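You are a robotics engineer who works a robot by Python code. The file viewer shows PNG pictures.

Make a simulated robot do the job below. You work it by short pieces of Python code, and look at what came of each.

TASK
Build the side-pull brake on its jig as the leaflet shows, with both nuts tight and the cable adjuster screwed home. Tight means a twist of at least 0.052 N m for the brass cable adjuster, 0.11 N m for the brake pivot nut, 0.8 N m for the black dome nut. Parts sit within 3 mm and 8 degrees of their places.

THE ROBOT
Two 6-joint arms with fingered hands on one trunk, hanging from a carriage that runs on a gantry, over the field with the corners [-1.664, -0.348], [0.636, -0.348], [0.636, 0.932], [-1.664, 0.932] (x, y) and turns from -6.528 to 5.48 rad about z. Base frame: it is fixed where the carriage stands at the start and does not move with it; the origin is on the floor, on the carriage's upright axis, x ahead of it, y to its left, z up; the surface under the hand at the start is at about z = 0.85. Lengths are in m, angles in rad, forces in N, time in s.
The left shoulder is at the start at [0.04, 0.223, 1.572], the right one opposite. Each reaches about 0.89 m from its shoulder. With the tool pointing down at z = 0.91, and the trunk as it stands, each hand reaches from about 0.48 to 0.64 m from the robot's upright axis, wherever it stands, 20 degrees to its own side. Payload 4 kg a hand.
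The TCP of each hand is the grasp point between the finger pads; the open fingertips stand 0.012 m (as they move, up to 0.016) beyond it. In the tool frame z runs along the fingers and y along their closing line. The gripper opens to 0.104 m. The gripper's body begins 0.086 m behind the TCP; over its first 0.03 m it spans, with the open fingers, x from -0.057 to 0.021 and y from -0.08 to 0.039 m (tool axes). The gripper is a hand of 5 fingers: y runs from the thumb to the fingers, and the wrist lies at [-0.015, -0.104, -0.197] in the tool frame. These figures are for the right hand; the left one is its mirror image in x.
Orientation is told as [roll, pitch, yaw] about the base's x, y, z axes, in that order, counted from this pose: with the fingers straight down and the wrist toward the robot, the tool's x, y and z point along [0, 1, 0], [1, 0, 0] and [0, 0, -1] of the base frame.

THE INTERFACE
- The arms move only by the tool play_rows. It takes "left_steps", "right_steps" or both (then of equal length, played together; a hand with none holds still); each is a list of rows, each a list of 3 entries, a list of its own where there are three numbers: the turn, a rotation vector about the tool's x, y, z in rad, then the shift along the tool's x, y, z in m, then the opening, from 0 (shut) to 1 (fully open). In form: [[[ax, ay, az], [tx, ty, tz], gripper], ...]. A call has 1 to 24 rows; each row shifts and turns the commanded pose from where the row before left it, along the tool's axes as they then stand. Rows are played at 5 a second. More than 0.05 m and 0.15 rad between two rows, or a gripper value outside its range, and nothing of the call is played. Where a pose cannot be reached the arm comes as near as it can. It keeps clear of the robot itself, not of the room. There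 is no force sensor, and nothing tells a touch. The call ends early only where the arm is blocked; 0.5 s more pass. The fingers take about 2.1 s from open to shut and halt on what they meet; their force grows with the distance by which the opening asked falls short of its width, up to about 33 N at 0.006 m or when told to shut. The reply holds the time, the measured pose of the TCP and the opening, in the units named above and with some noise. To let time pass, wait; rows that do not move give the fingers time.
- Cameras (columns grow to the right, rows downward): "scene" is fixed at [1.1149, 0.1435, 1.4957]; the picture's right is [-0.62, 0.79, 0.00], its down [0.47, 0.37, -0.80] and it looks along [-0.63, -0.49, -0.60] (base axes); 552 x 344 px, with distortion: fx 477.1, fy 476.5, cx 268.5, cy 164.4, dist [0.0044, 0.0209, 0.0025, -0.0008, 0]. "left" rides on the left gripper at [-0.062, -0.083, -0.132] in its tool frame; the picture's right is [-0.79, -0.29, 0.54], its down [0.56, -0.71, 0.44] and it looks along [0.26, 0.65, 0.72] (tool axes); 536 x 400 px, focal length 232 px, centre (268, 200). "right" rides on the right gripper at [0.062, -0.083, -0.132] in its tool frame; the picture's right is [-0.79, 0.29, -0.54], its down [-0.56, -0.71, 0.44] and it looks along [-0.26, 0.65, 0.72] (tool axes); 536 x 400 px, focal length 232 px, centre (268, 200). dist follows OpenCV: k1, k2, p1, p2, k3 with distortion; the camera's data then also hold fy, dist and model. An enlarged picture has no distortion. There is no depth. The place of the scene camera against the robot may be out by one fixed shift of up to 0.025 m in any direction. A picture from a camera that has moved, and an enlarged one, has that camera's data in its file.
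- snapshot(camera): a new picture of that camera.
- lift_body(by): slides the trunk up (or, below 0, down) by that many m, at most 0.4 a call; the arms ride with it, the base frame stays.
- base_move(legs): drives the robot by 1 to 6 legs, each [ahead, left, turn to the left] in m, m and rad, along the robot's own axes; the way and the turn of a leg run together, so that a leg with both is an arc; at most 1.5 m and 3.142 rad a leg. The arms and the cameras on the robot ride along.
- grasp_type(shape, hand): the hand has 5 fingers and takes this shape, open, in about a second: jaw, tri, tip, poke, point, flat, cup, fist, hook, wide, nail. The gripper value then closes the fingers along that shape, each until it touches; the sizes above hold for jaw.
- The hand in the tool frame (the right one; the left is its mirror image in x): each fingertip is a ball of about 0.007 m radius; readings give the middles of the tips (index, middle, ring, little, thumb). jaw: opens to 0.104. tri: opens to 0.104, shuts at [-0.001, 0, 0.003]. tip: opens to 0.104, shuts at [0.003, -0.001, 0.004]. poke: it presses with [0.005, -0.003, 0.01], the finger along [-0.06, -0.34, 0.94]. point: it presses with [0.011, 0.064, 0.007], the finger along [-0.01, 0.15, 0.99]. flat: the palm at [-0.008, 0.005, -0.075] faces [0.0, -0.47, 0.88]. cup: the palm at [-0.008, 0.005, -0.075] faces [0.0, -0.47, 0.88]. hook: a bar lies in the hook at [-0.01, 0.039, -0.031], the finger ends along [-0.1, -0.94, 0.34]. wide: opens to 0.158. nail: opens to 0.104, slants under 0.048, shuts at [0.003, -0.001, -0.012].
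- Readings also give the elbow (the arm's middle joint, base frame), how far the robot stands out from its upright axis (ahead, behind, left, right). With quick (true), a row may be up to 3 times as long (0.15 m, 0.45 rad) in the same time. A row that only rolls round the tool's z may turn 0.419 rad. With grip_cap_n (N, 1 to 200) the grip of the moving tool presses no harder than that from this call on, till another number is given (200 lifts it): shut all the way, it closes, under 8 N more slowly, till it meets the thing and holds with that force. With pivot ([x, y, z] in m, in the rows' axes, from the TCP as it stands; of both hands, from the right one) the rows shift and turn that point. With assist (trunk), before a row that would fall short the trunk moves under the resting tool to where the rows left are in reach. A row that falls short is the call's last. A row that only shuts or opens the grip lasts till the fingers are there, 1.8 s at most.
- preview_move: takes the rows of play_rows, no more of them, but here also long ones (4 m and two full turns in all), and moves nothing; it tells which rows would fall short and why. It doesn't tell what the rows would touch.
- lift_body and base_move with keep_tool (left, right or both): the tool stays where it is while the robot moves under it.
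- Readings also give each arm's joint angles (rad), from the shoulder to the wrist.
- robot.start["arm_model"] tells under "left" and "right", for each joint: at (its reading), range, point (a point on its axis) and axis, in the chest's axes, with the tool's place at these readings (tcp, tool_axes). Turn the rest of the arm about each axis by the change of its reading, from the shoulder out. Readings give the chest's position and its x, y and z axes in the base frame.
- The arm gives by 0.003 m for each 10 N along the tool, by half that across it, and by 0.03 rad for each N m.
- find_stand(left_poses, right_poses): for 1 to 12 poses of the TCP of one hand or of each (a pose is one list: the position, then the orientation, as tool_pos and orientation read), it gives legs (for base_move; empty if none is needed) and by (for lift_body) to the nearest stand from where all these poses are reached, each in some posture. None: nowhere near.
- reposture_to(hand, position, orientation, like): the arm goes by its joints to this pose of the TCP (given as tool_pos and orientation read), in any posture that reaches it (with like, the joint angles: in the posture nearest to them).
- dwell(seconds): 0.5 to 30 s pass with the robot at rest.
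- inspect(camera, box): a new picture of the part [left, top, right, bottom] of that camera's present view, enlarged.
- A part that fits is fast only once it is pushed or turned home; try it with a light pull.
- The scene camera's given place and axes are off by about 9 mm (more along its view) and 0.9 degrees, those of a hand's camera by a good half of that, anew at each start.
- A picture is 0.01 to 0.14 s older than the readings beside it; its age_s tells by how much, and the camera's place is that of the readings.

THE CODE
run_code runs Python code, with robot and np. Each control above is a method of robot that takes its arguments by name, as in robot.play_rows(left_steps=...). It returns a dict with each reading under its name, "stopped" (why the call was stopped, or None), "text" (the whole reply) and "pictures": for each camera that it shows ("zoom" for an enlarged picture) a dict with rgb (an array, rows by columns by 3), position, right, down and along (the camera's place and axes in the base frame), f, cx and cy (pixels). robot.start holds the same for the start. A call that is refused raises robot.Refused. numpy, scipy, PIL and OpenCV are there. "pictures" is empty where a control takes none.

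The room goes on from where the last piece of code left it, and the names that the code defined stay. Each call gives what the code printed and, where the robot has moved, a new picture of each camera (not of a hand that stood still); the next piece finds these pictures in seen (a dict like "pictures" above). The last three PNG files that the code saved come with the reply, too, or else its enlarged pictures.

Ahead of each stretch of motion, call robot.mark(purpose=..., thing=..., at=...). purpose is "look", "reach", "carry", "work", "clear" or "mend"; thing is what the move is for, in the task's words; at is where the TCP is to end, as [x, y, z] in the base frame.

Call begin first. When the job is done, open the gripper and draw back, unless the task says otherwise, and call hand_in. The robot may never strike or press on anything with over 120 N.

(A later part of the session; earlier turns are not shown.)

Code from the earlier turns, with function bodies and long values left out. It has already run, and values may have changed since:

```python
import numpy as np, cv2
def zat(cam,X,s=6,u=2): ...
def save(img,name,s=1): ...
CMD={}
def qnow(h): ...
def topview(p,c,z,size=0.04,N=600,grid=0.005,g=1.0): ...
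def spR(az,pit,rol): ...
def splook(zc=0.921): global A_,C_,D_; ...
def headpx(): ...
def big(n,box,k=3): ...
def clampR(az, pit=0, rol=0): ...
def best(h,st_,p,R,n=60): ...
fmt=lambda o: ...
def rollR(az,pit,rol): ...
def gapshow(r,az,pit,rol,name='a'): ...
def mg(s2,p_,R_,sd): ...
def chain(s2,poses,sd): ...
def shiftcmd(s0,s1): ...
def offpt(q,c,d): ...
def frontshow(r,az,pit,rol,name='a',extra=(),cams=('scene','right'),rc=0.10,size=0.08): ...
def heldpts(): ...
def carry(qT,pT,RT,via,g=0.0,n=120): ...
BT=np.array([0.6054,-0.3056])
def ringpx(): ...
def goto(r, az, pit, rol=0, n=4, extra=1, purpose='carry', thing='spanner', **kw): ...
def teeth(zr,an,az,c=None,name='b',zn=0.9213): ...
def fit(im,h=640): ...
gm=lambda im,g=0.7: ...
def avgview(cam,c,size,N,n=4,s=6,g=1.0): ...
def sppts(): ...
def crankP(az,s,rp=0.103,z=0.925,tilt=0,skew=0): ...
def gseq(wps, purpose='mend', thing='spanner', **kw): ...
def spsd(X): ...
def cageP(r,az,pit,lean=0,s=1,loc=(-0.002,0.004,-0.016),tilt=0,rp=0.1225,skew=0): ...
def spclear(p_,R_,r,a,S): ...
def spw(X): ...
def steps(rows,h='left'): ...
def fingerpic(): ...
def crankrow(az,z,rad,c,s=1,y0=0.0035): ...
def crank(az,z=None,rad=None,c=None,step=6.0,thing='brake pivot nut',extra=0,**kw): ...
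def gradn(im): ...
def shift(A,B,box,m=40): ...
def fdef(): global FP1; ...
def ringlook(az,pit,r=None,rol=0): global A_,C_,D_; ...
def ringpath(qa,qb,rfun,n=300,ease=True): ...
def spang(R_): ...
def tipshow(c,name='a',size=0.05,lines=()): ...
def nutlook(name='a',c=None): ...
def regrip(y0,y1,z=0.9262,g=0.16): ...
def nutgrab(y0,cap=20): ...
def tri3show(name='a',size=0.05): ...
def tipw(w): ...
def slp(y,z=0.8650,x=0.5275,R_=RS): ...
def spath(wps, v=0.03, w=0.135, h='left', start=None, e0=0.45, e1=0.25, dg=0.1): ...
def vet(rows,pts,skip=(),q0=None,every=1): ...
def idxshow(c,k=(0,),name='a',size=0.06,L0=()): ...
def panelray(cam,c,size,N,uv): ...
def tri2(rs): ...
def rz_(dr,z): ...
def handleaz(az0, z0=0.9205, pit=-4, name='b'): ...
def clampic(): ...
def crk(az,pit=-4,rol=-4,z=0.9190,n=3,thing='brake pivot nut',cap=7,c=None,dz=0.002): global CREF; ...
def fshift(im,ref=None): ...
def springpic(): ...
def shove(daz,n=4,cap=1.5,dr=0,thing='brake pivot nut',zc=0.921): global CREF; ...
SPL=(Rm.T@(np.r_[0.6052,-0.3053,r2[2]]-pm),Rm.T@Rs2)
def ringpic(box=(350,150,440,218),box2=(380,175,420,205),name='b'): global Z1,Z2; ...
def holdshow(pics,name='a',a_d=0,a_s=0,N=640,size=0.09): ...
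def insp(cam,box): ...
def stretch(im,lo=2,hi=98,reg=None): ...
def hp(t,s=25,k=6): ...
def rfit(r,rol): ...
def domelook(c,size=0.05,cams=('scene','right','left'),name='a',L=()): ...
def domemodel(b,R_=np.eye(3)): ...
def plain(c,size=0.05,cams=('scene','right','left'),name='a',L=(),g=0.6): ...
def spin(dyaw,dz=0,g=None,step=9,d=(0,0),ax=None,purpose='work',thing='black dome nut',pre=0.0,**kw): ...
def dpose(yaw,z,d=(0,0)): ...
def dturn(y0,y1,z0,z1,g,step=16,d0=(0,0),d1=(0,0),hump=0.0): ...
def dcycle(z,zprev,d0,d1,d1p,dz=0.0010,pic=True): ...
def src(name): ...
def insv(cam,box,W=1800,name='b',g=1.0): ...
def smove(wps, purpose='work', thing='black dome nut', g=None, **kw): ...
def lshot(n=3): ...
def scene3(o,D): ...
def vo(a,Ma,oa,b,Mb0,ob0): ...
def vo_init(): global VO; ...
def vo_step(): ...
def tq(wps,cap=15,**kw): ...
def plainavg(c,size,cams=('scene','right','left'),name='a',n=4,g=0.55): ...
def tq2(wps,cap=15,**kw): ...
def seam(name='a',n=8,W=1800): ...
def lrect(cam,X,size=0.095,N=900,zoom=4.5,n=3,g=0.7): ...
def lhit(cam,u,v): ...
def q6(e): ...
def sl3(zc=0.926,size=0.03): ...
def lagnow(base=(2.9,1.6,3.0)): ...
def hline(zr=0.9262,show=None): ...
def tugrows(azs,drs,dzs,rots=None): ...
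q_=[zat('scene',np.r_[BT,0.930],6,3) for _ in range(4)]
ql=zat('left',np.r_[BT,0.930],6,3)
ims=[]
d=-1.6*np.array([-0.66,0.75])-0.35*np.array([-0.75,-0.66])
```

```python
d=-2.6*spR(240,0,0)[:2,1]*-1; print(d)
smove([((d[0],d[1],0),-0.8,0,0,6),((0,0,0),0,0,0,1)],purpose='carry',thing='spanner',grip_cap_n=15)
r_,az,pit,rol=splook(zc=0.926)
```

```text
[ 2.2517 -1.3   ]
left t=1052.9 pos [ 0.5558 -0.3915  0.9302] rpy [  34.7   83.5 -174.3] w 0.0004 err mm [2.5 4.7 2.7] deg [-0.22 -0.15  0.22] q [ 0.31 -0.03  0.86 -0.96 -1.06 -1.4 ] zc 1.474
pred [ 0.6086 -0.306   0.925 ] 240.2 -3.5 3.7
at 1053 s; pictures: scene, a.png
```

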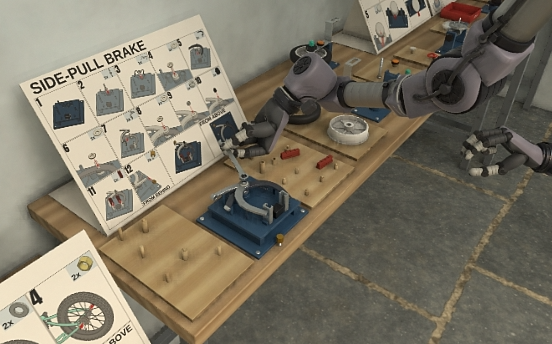

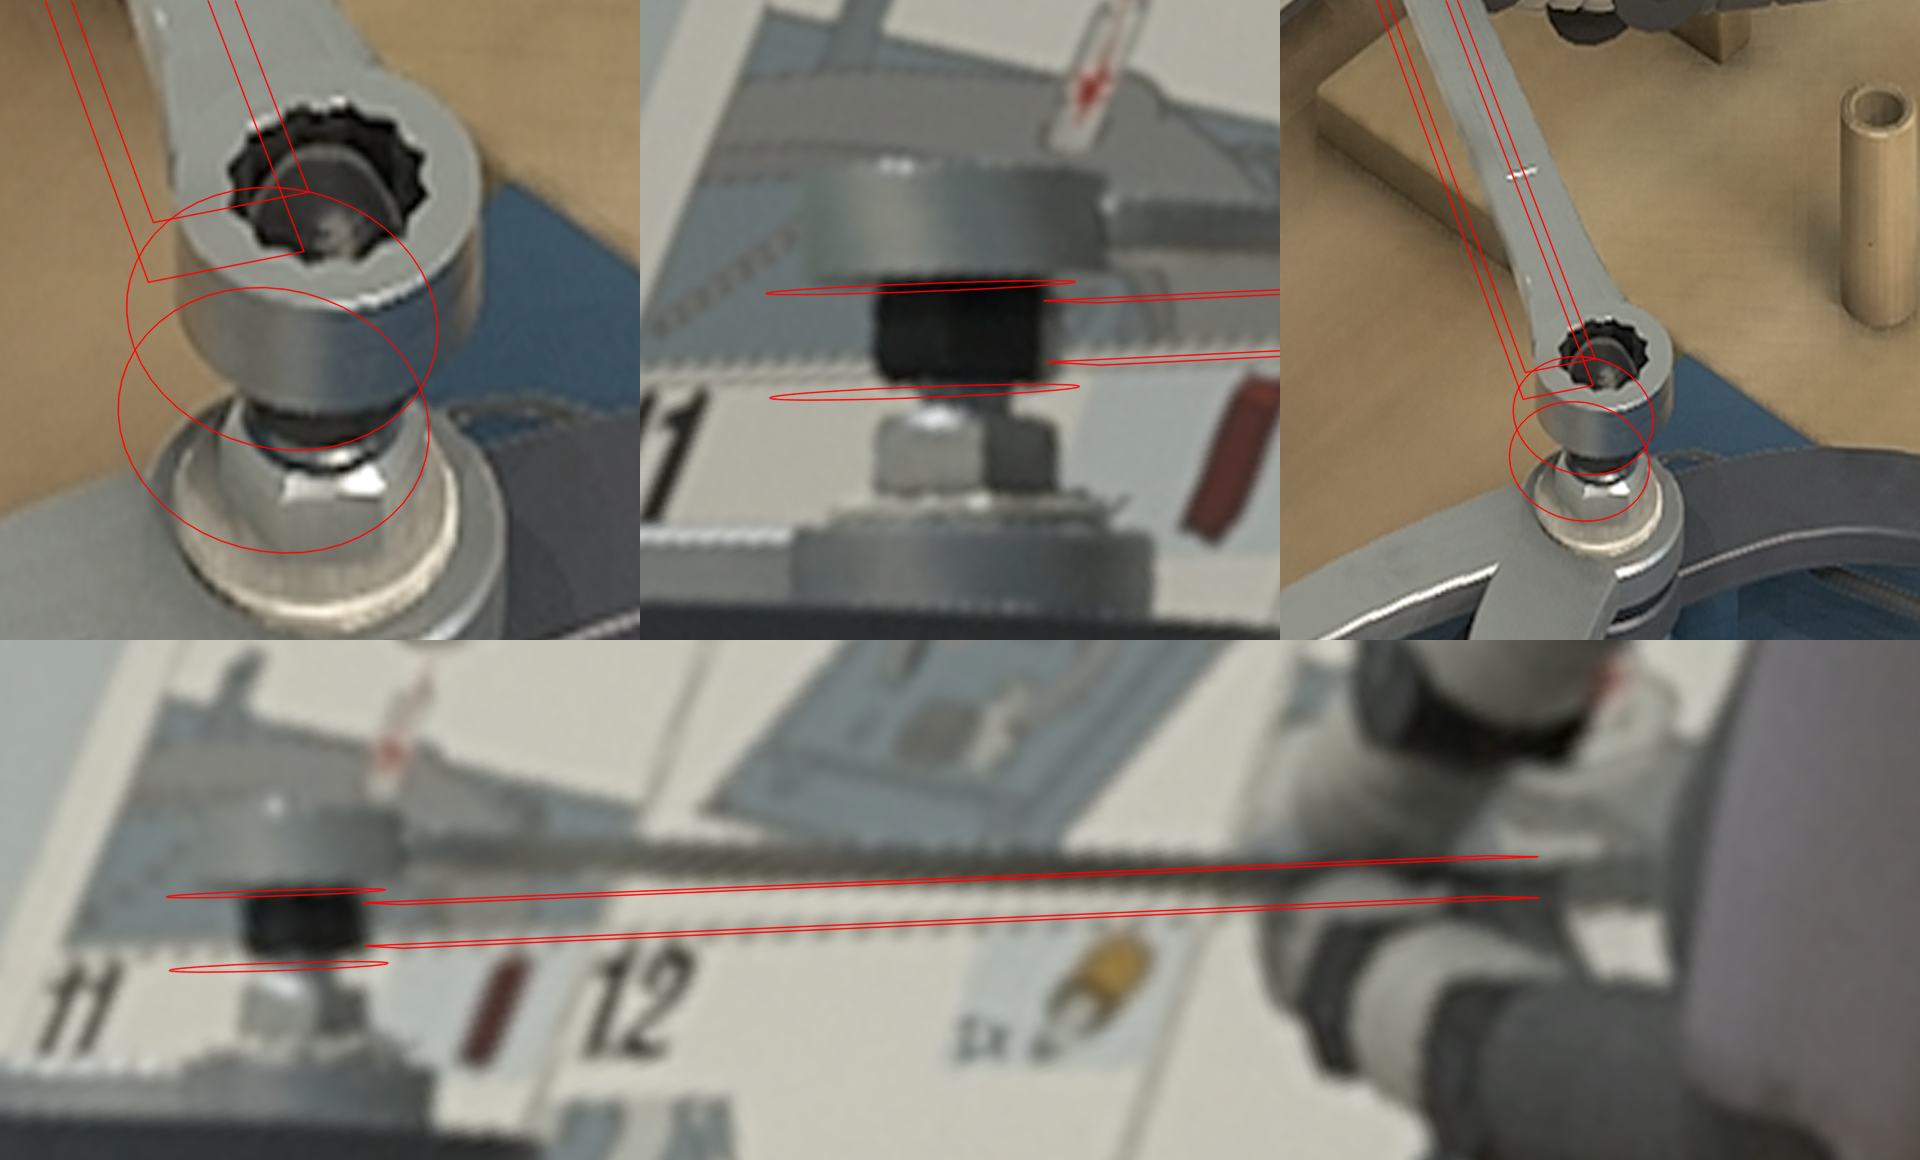

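```python
import time
for n in ['smove','splook','tugrows','spP','spang','hold','spR','play','spath','vet','plainavg','hline','heldpts']:
    try:
        src(n)
    except Exception as e:
        print(n,e)
```

```text
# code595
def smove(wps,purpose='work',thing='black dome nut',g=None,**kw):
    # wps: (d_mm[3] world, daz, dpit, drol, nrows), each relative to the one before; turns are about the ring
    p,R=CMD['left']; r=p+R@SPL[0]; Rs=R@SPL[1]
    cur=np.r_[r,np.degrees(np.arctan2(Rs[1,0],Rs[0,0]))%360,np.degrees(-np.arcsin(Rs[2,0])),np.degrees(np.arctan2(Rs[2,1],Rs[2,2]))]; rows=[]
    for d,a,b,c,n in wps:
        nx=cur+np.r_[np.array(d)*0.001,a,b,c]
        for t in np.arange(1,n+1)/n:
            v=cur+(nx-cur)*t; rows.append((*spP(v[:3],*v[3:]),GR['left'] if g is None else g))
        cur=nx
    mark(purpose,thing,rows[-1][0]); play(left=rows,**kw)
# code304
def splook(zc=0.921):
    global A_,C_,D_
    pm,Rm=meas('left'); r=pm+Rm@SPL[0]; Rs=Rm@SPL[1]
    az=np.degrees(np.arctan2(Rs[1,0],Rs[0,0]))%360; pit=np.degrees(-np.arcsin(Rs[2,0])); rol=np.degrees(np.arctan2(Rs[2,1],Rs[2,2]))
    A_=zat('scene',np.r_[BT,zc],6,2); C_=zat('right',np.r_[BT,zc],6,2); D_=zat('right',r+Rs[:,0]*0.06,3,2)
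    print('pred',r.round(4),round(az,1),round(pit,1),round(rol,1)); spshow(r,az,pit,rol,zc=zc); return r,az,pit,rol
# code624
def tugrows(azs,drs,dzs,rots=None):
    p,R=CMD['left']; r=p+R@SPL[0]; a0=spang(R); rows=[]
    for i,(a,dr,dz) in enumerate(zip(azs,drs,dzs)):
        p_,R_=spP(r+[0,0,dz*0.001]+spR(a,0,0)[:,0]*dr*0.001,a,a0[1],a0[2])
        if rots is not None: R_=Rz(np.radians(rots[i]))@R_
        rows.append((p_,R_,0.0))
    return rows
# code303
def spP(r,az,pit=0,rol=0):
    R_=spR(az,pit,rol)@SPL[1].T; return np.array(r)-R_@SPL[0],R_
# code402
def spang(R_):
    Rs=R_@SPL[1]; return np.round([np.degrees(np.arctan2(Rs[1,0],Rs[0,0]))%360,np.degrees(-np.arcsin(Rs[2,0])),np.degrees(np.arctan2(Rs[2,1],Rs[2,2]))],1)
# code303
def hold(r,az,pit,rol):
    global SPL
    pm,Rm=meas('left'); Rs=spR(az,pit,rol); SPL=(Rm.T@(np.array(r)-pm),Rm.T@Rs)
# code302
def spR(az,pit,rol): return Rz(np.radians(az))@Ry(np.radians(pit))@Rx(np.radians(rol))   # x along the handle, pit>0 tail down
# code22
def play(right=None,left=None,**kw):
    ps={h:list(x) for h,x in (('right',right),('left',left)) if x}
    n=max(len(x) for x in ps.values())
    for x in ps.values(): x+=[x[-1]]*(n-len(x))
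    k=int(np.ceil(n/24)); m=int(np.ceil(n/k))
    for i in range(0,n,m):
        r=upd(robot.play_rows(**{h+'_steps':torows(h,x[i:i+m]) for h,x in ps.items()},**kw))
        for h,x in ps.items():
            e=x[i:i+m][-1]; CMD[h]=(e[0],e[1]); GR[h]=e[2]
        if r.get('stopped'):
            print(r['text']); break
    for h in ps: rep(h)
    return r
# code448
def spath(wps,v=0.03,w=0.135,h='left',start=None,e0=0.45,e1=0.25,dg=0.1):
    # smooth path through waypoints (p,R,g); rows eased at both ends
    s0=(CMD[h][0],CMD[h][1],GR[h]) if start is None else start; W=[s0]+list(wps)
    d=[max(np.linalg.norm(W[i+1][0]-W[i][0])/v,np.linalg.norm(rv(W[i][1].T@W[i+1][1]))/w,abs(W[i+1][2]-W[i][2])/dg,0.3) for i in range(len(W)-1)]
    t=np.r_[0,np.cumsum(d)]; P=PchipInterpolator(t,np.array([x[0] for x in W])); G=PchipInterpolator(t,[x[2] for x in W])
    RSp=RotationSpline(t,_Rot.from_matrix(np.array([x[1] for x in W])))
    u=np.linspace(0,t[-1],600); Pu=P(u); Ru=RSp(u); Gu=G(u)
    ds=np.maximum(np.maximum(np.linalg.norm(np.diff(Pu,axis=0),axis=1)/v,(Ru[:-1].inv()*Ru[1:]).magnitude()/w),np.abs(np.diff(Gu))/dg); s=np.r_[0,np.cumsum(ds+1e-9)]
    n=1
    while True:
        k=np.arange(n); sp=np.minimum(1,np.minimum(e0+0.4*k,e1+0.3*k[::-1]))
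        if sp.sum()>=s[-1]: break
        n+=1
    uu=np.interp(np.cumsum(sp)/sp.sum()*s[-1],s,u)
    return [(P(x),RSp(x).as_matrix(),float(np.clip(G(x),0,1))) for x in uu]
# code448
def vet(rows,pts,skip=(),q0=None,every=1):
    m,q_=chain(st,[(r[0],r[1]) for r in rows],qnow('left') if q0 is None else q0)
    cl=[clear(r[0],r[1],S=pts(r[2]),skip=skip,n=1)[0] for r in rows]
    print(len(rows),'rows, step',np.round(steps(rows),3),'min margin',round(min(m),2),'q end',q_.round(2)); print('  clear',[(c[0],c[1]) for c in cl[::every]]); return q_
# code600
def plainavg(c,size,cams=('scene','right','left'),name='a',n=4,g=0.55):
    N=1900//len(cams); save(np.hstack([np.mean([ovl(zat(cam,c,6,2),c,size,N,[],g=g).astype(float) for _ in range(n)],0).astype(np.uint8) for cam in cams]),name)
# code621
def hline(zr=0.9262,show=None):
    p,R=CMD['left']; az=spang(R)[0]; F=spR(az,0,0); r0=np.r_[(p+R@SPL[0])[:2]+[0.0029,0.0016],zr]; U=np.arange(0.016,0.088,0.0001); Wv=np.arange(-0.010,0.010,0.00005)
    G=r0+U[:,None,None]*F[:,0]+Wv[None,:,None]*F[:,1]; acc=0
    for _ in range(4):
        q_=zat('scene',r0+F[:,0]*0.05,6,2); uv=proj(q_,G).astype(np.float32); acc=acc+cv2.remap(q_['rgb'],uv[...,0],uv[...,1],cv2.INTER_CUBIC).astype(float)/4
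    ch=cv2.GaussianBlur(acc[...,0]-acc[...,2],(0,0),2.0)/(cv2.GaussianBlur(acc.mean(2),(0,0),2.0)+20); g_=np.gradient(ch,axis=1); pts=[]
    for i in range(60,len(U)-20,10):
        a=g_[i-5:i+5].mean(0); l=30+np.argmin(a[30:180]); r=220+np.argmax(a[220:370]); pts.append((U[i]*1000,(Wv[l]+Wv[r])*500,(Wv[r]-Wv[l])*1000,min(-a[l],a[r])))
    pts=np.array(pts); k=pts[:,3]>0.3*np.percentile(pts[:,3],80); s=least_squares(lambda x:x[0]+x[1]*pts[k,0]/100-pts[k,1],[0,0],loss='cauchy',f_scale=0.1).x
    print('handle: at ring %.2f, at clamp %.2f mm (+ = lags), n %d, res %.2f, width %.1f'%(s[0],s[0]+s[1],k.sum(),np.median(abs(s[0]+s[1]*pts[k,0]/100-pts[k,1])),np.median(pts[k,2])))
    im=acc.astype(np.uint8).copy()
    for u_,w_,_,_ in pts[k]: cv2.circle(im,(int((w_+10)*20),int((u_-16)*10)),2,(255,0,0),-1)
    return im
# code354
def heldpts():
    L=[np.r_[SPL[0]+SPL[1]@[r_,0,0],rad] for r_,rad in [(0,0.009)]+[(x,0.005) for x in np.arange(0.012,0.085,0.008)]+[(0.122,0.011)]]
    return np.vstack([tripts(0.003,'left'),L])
at 1053 s; pictures: none, as the robot has not moved
```

```python
splook(0.928)
plainavg(np.r_[BT,0.928],0.03,name='b')
print(spang(CMD['left'][1]), CMD['left'][0]+CMD['left'][1]@SPL[0], qnow('left'))
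```

```text
pred [ 0.6086 -0.306   0.925 ] 240.2 -3.5 3.7
[240.   -3.4   3.5] [ 0.6063 -0.3109  0.9225] [ 0.314 -0.03   0.862 -0.955 -1.065 -1.395]
at 1053 s; pictures: a.png, b.png
```

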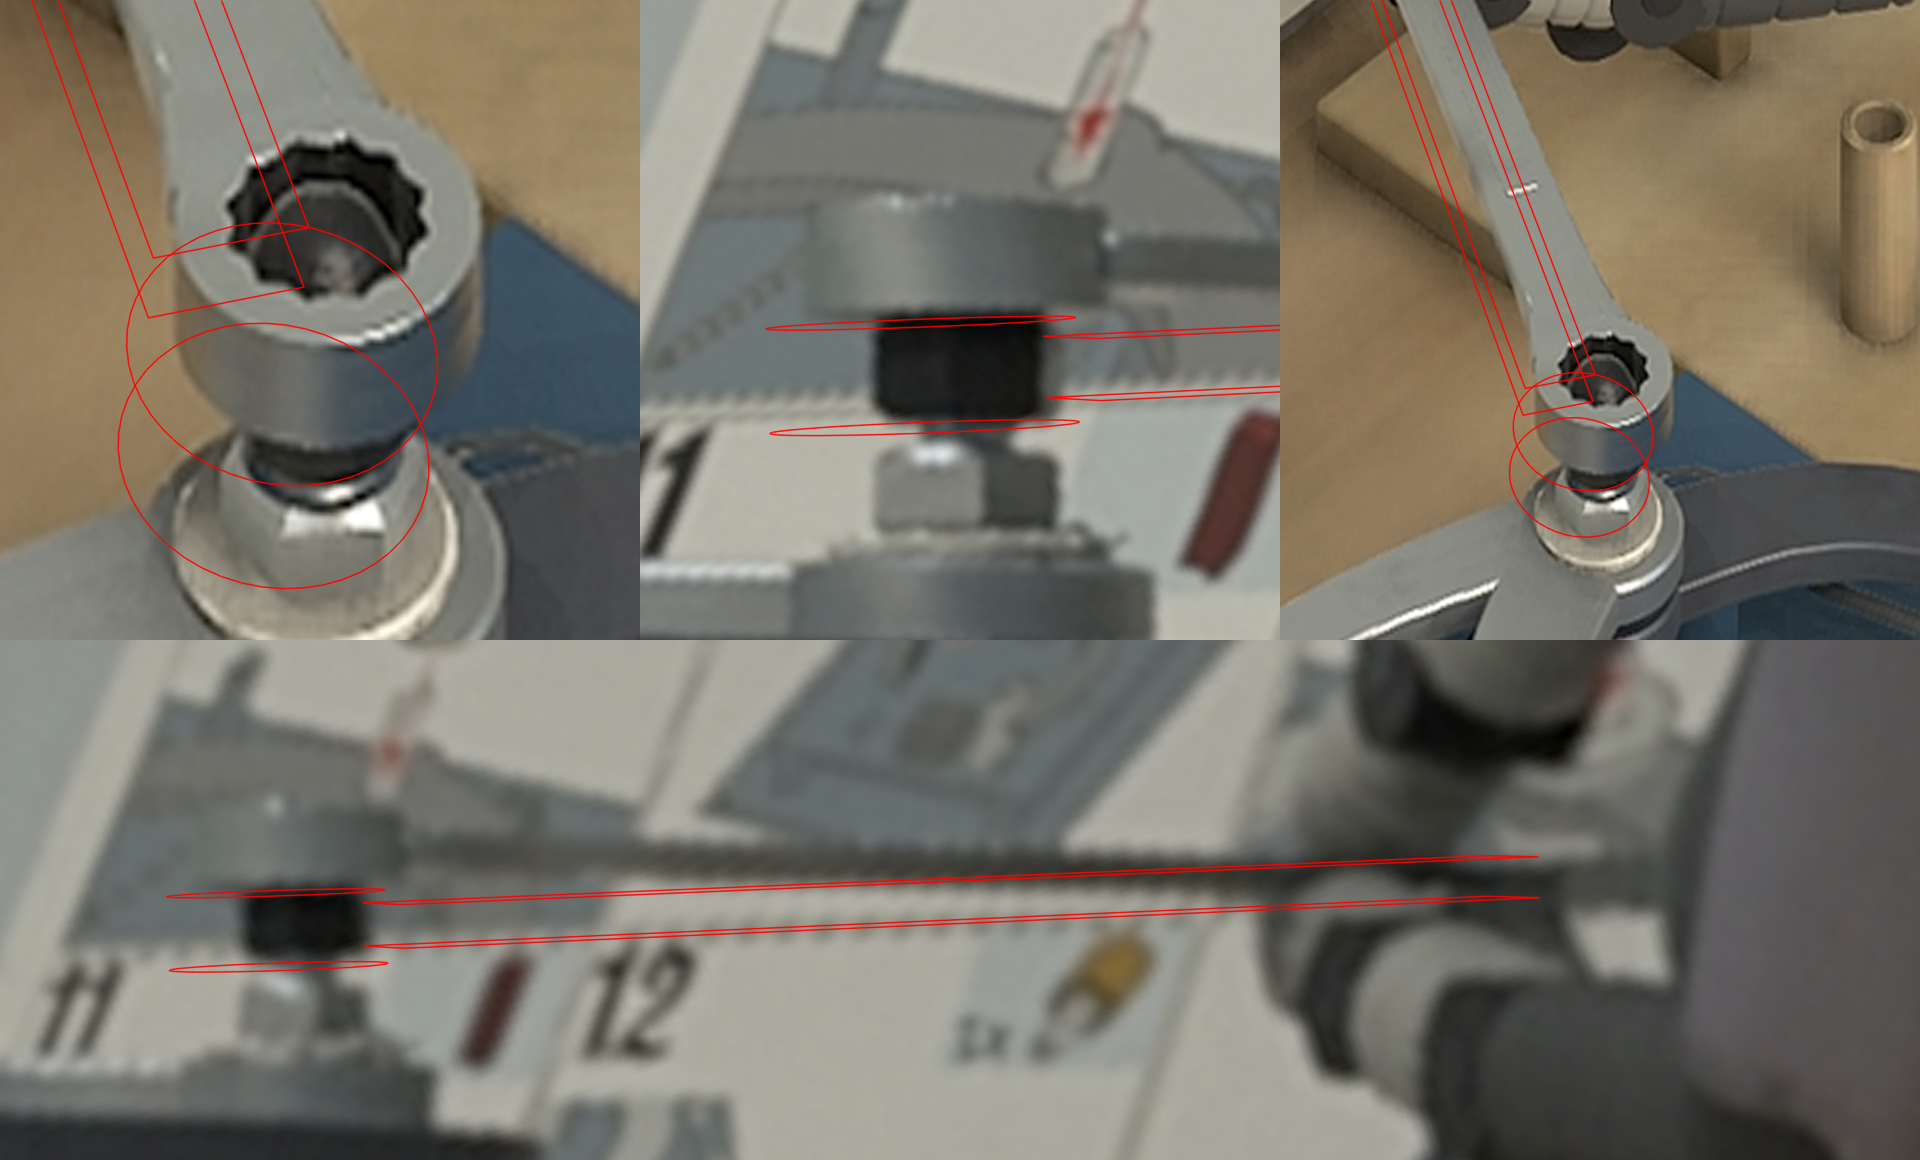

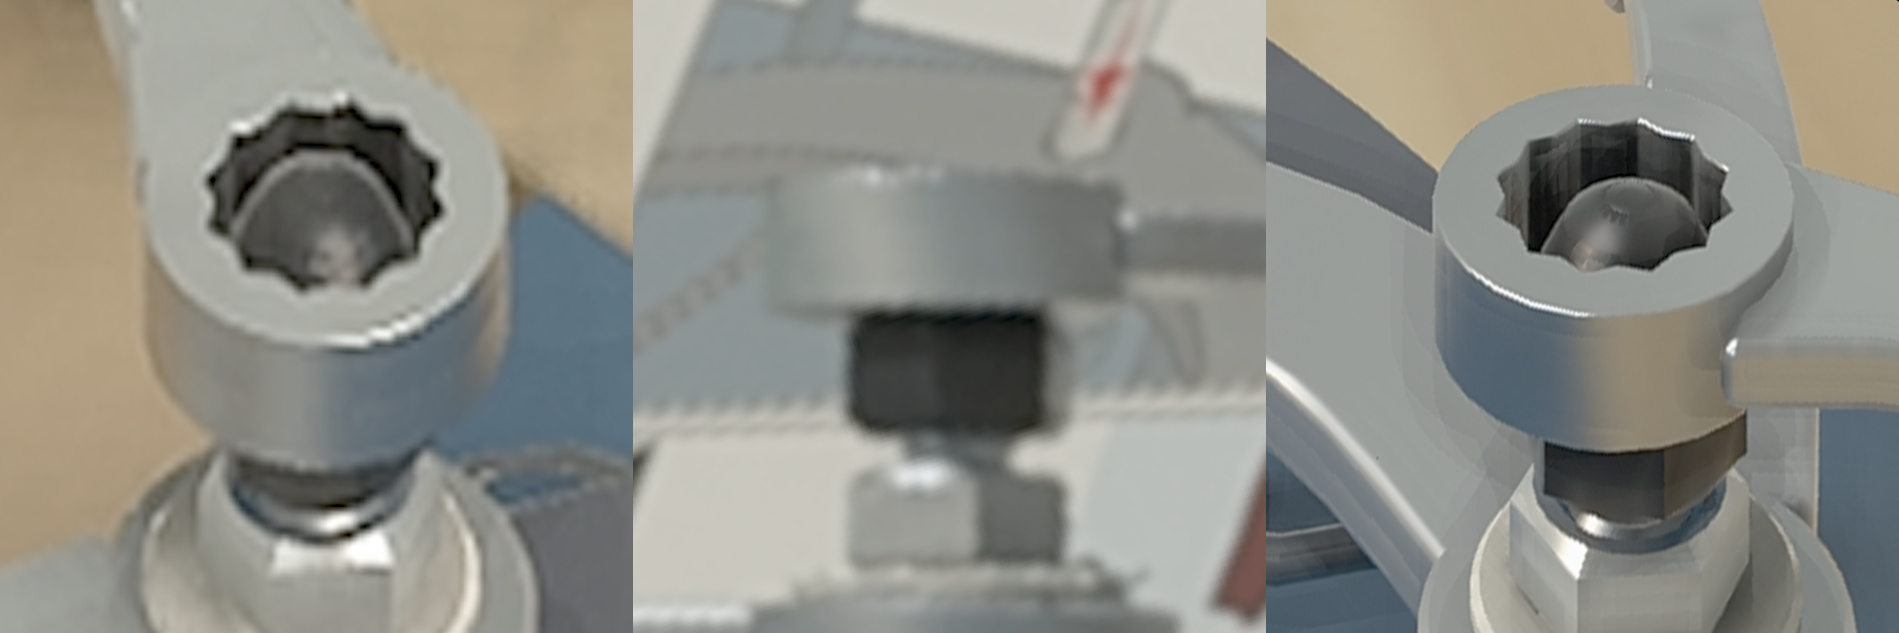

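```python
smove([((-1.2,0.2,13.0),0,2.0,-2.0,5),((0,0,0),0,0,0,1)],'mend','spanner',grip_cap_n=15)
splook(0.932)
plainavg(np.r_[BT,0.932],0.03,name='b')
```

```text
left t=1054.4 pos [ 0.5543 -0.3921  0.9396] rpy [ 14.7  82.2 165.5] w 0.0004 err mm [2.4 4.  2.5] deg [-0.38  0.14 -0.08] q [ 0.31 -0.03  0.92 -0.89 -1.11 -1.5 ] zc 1.474
pred [ 0.6077 -0.3068  0.9373] 239.9 -1.8 1.6
at 1054 s; pictures: scene, left, a.png, b.png
```

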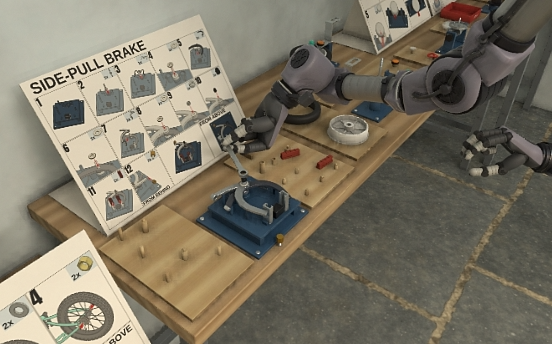

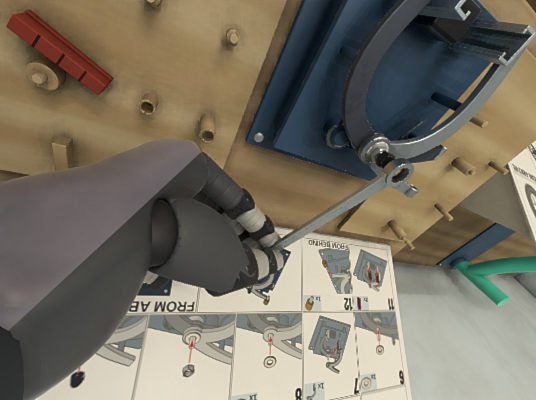

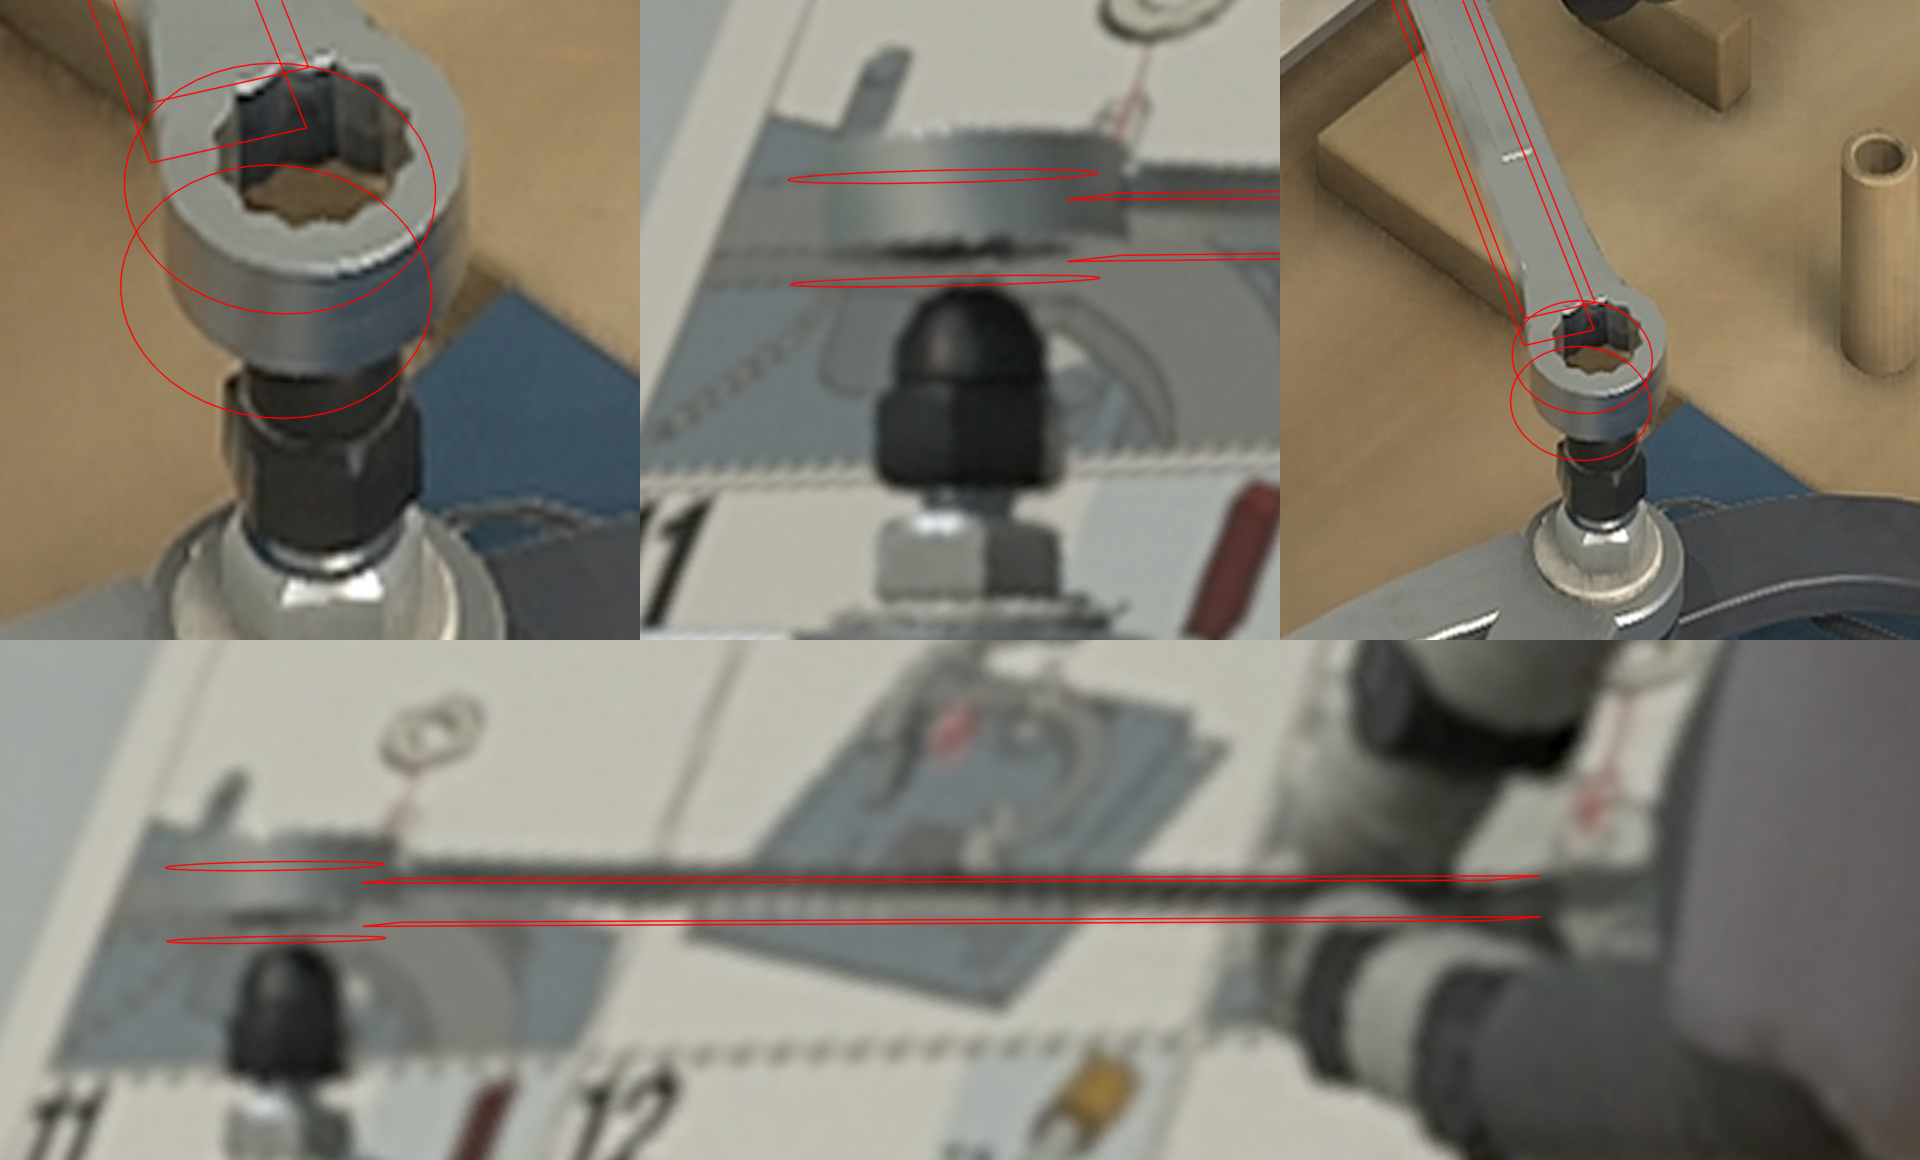

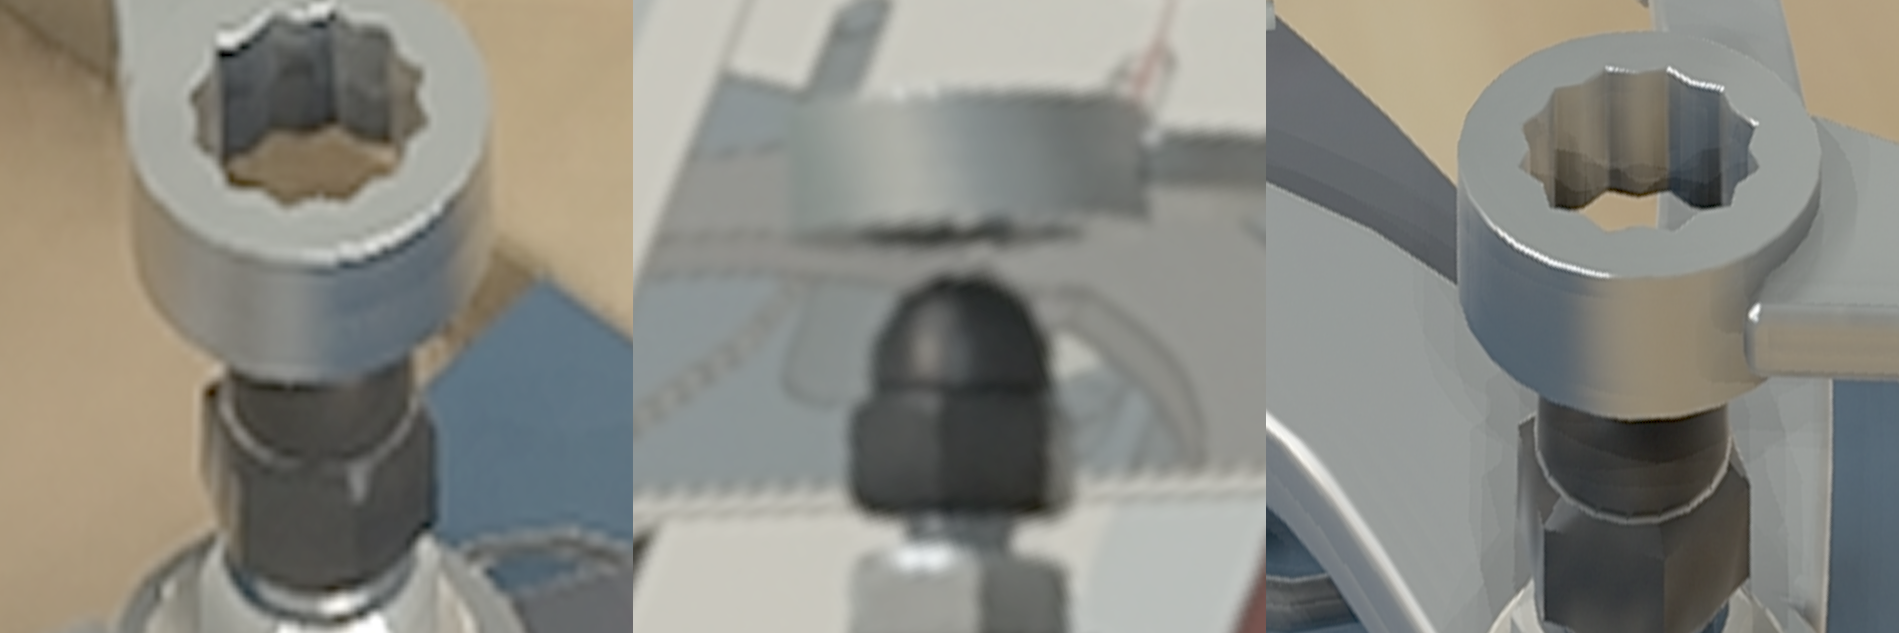

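```python
smove([((0.1,0.35,-6.9),0,0.0,0.6,3),((0,0,0),0,0,0,1)],'work','black dome nut',grip_cap_n=15)
splook(0.930)
plainavg(np.r_[BT,0.930],0.024,name='b')
```

```text
left t=1055.5 pos [ 0.5535 -0.3921  0.9355] rpy [ 14.3  83.  165.1] w 0.0004 err mm [1.4 3.7 5.3] deg [-0.23 -0.08 -0.13] q [ 0.32 -0.03  0.88 -0.92 -1.1  -1.46] zc 1.474
pred [ 0.6069 -0.3067  0.9337] 239.8 -1.6 2.3
at 1056 s; pictures: scene, left, a.png, b.png
```

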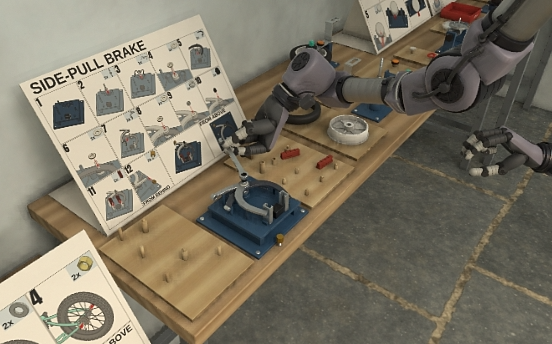

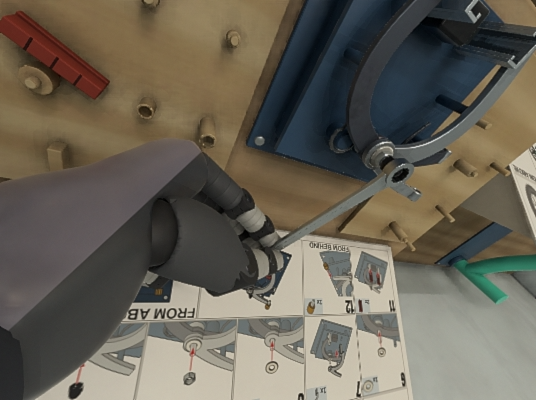

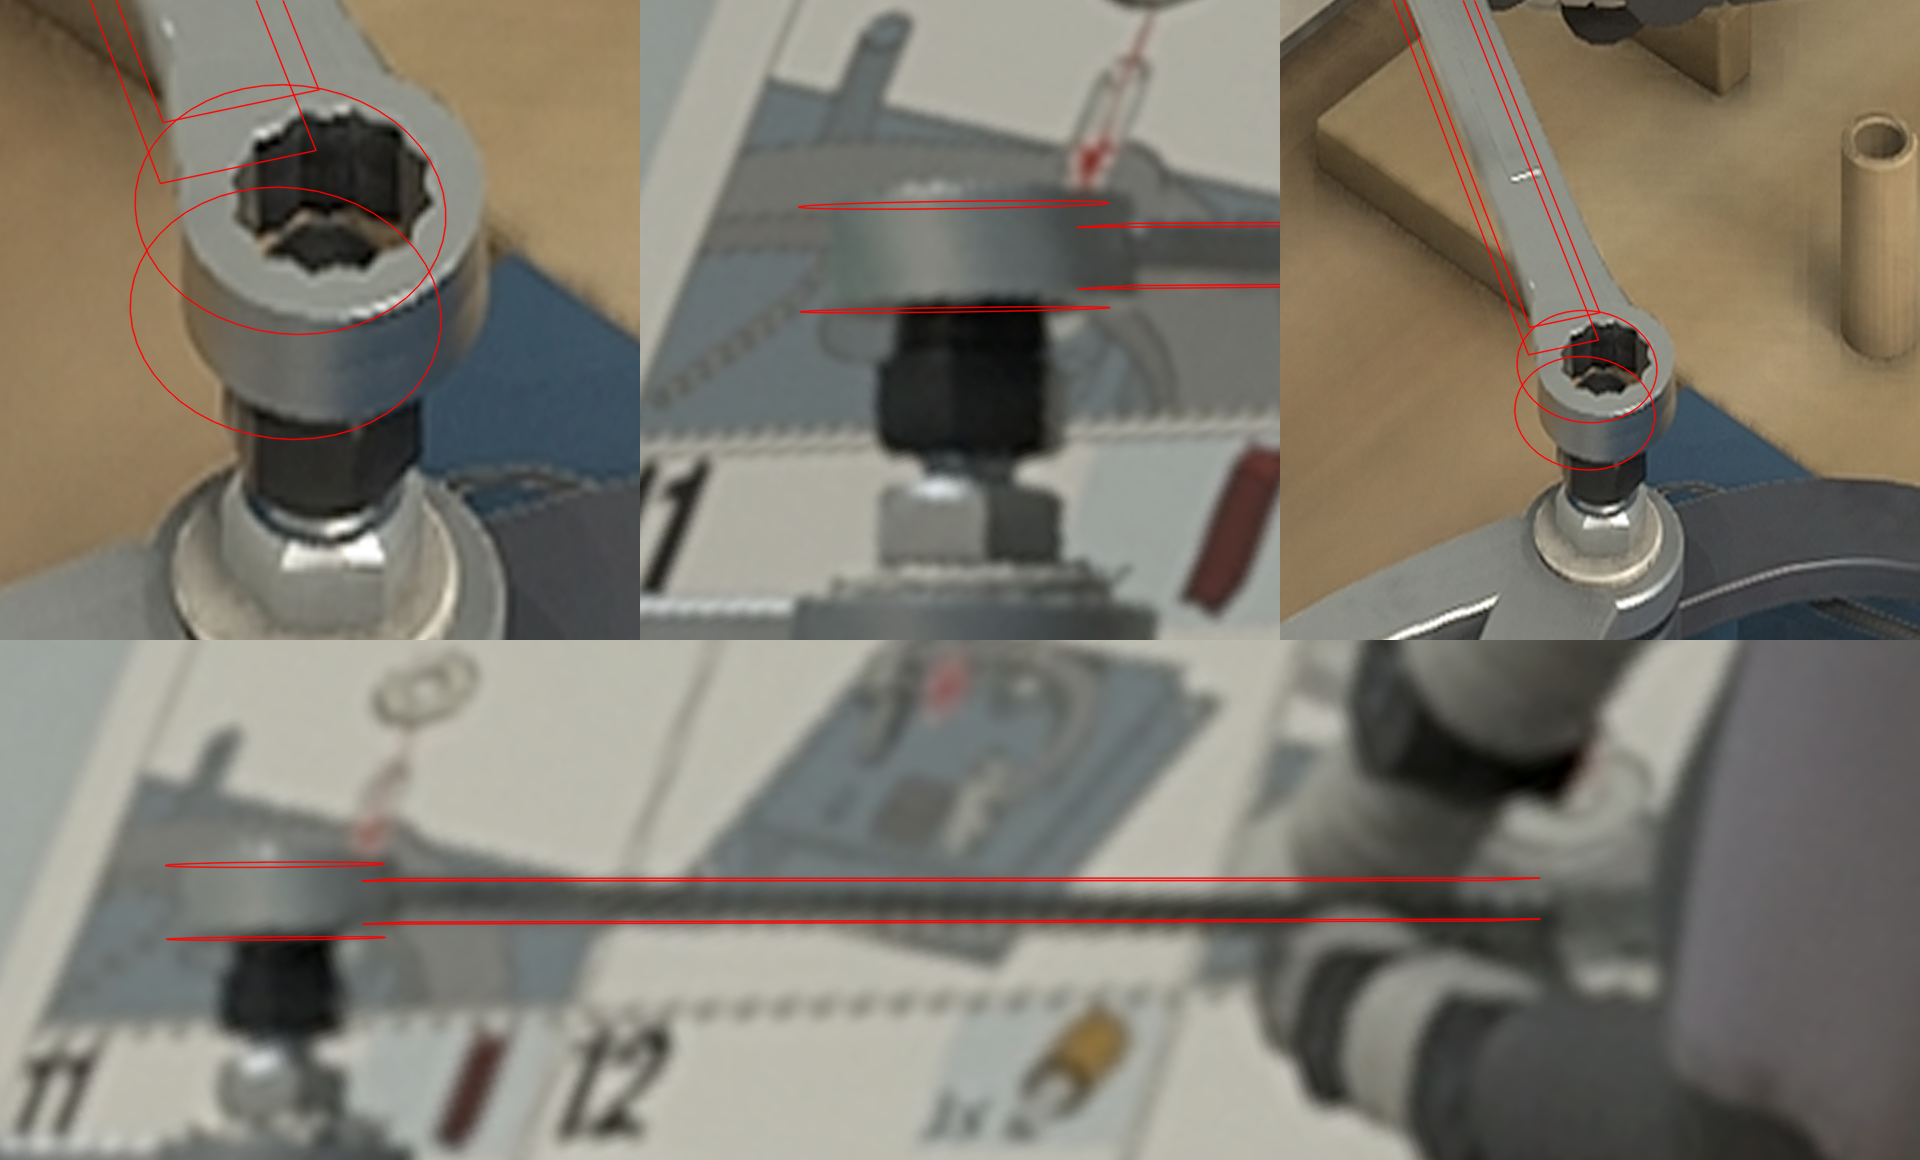

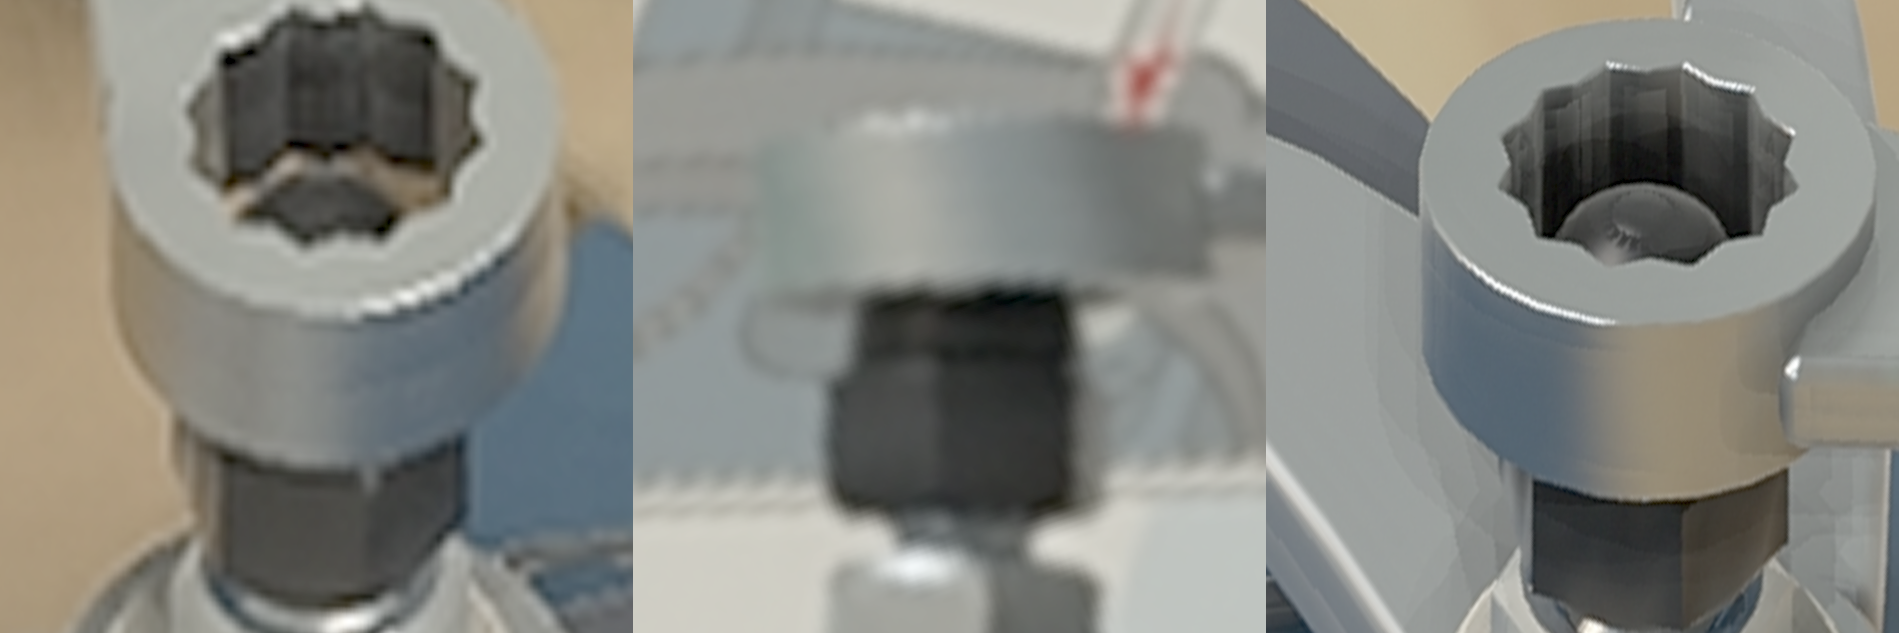

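```python
smove([((1.05,0.0,-2.2),0,0.0,0.0,2),((0,0,0),0,0,0,1)],'work','black dome nut',grip_cap_n=15)
plainavg(np.r_[BT,0.929],0.024,name='b')
```

```text
left t=1056.4 pos [ 0.555  -0.3928  0.9314] rpy [ 14.4  83.1 165.1] w 0.0004 err mm [2.  2.9 3.4] deg [-0.27 -0.18 -0.15] q [ 0.33 -0.03  0.87 -0.92 -1.09 -1.45] zc 1.474
at 1056 s; pictures: scene, b.png
```

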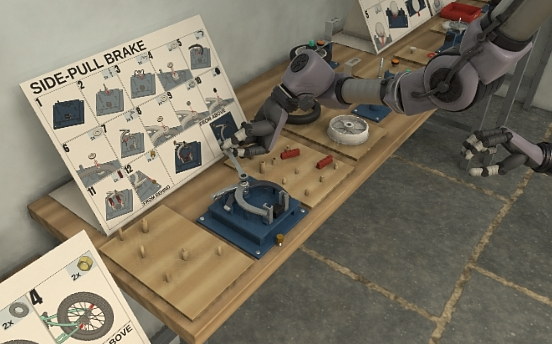

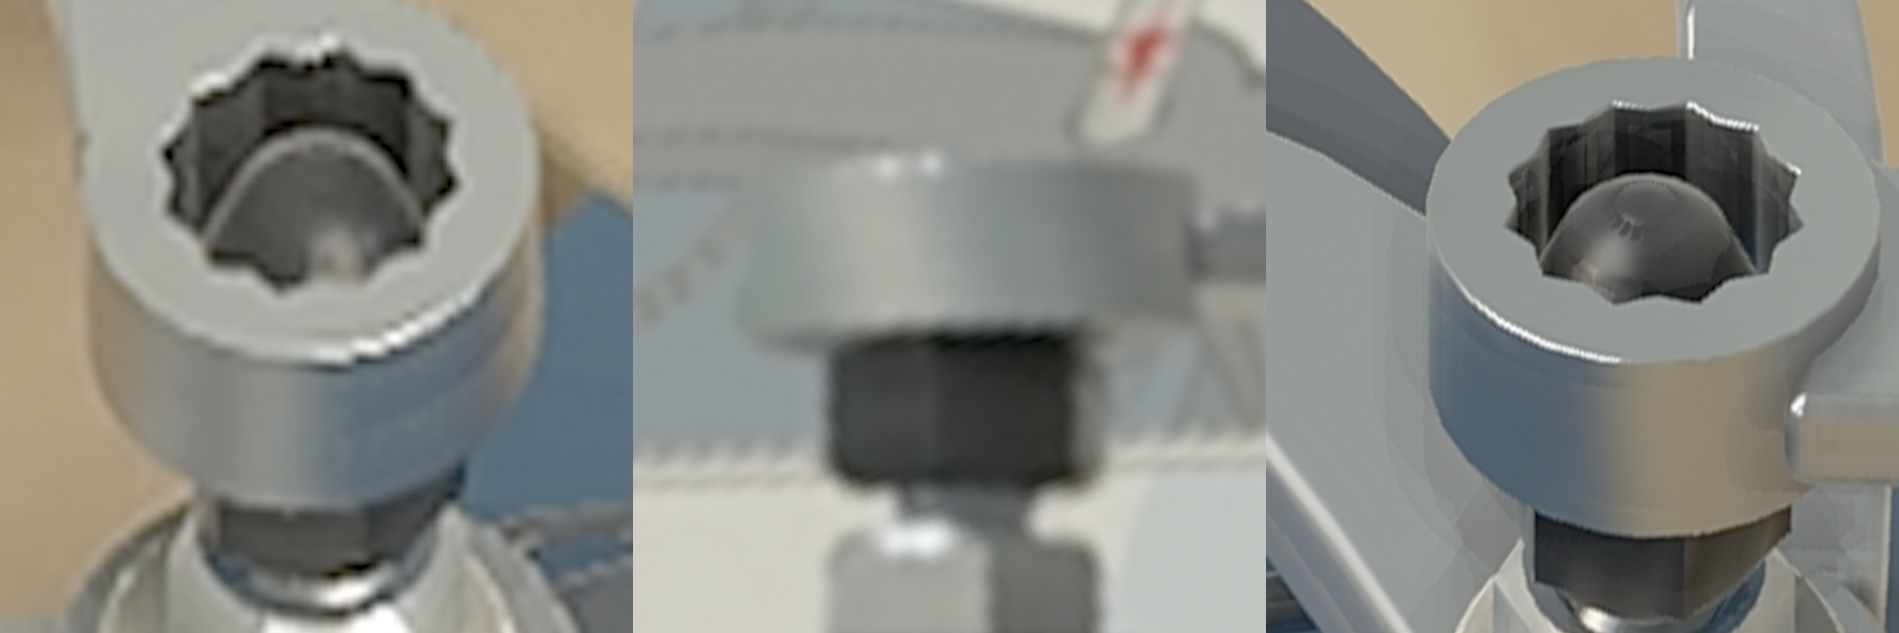

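```python
smove([((0,0.0,-1.5),-2.0,0.0,0.0,1),((0,0.0,-1.5),3.0,0.0,0.0,1),((0,0.0,-1.8),-2.0,0.0,0.0,1),((0,0,-1.0),0,0,0,1),((0,0,0),0,0,0,1)],'work','black dome nut',grip_cap_n=15)
splook(0.927)
plainavg(np.r_[BT,0.927],0.024,name='b')
```

```text
left t=1057.7 pos [ 0.5542 -0.3917  0.9268] rpy [ 14.6  83.  164.6] w 0.0004 err mm [2.6 3.1 4.7] deg [-0.26 -0.05  0.14] q [ 0.32 -0.03  0.86 -0.92 -1.07 -1.45] zc 1.474
pred [ 0.6087 -0.307   0.9249] 239.1 -1.6 2.3
at 1058 s; pictures: scene, left, a.png, b.png
```

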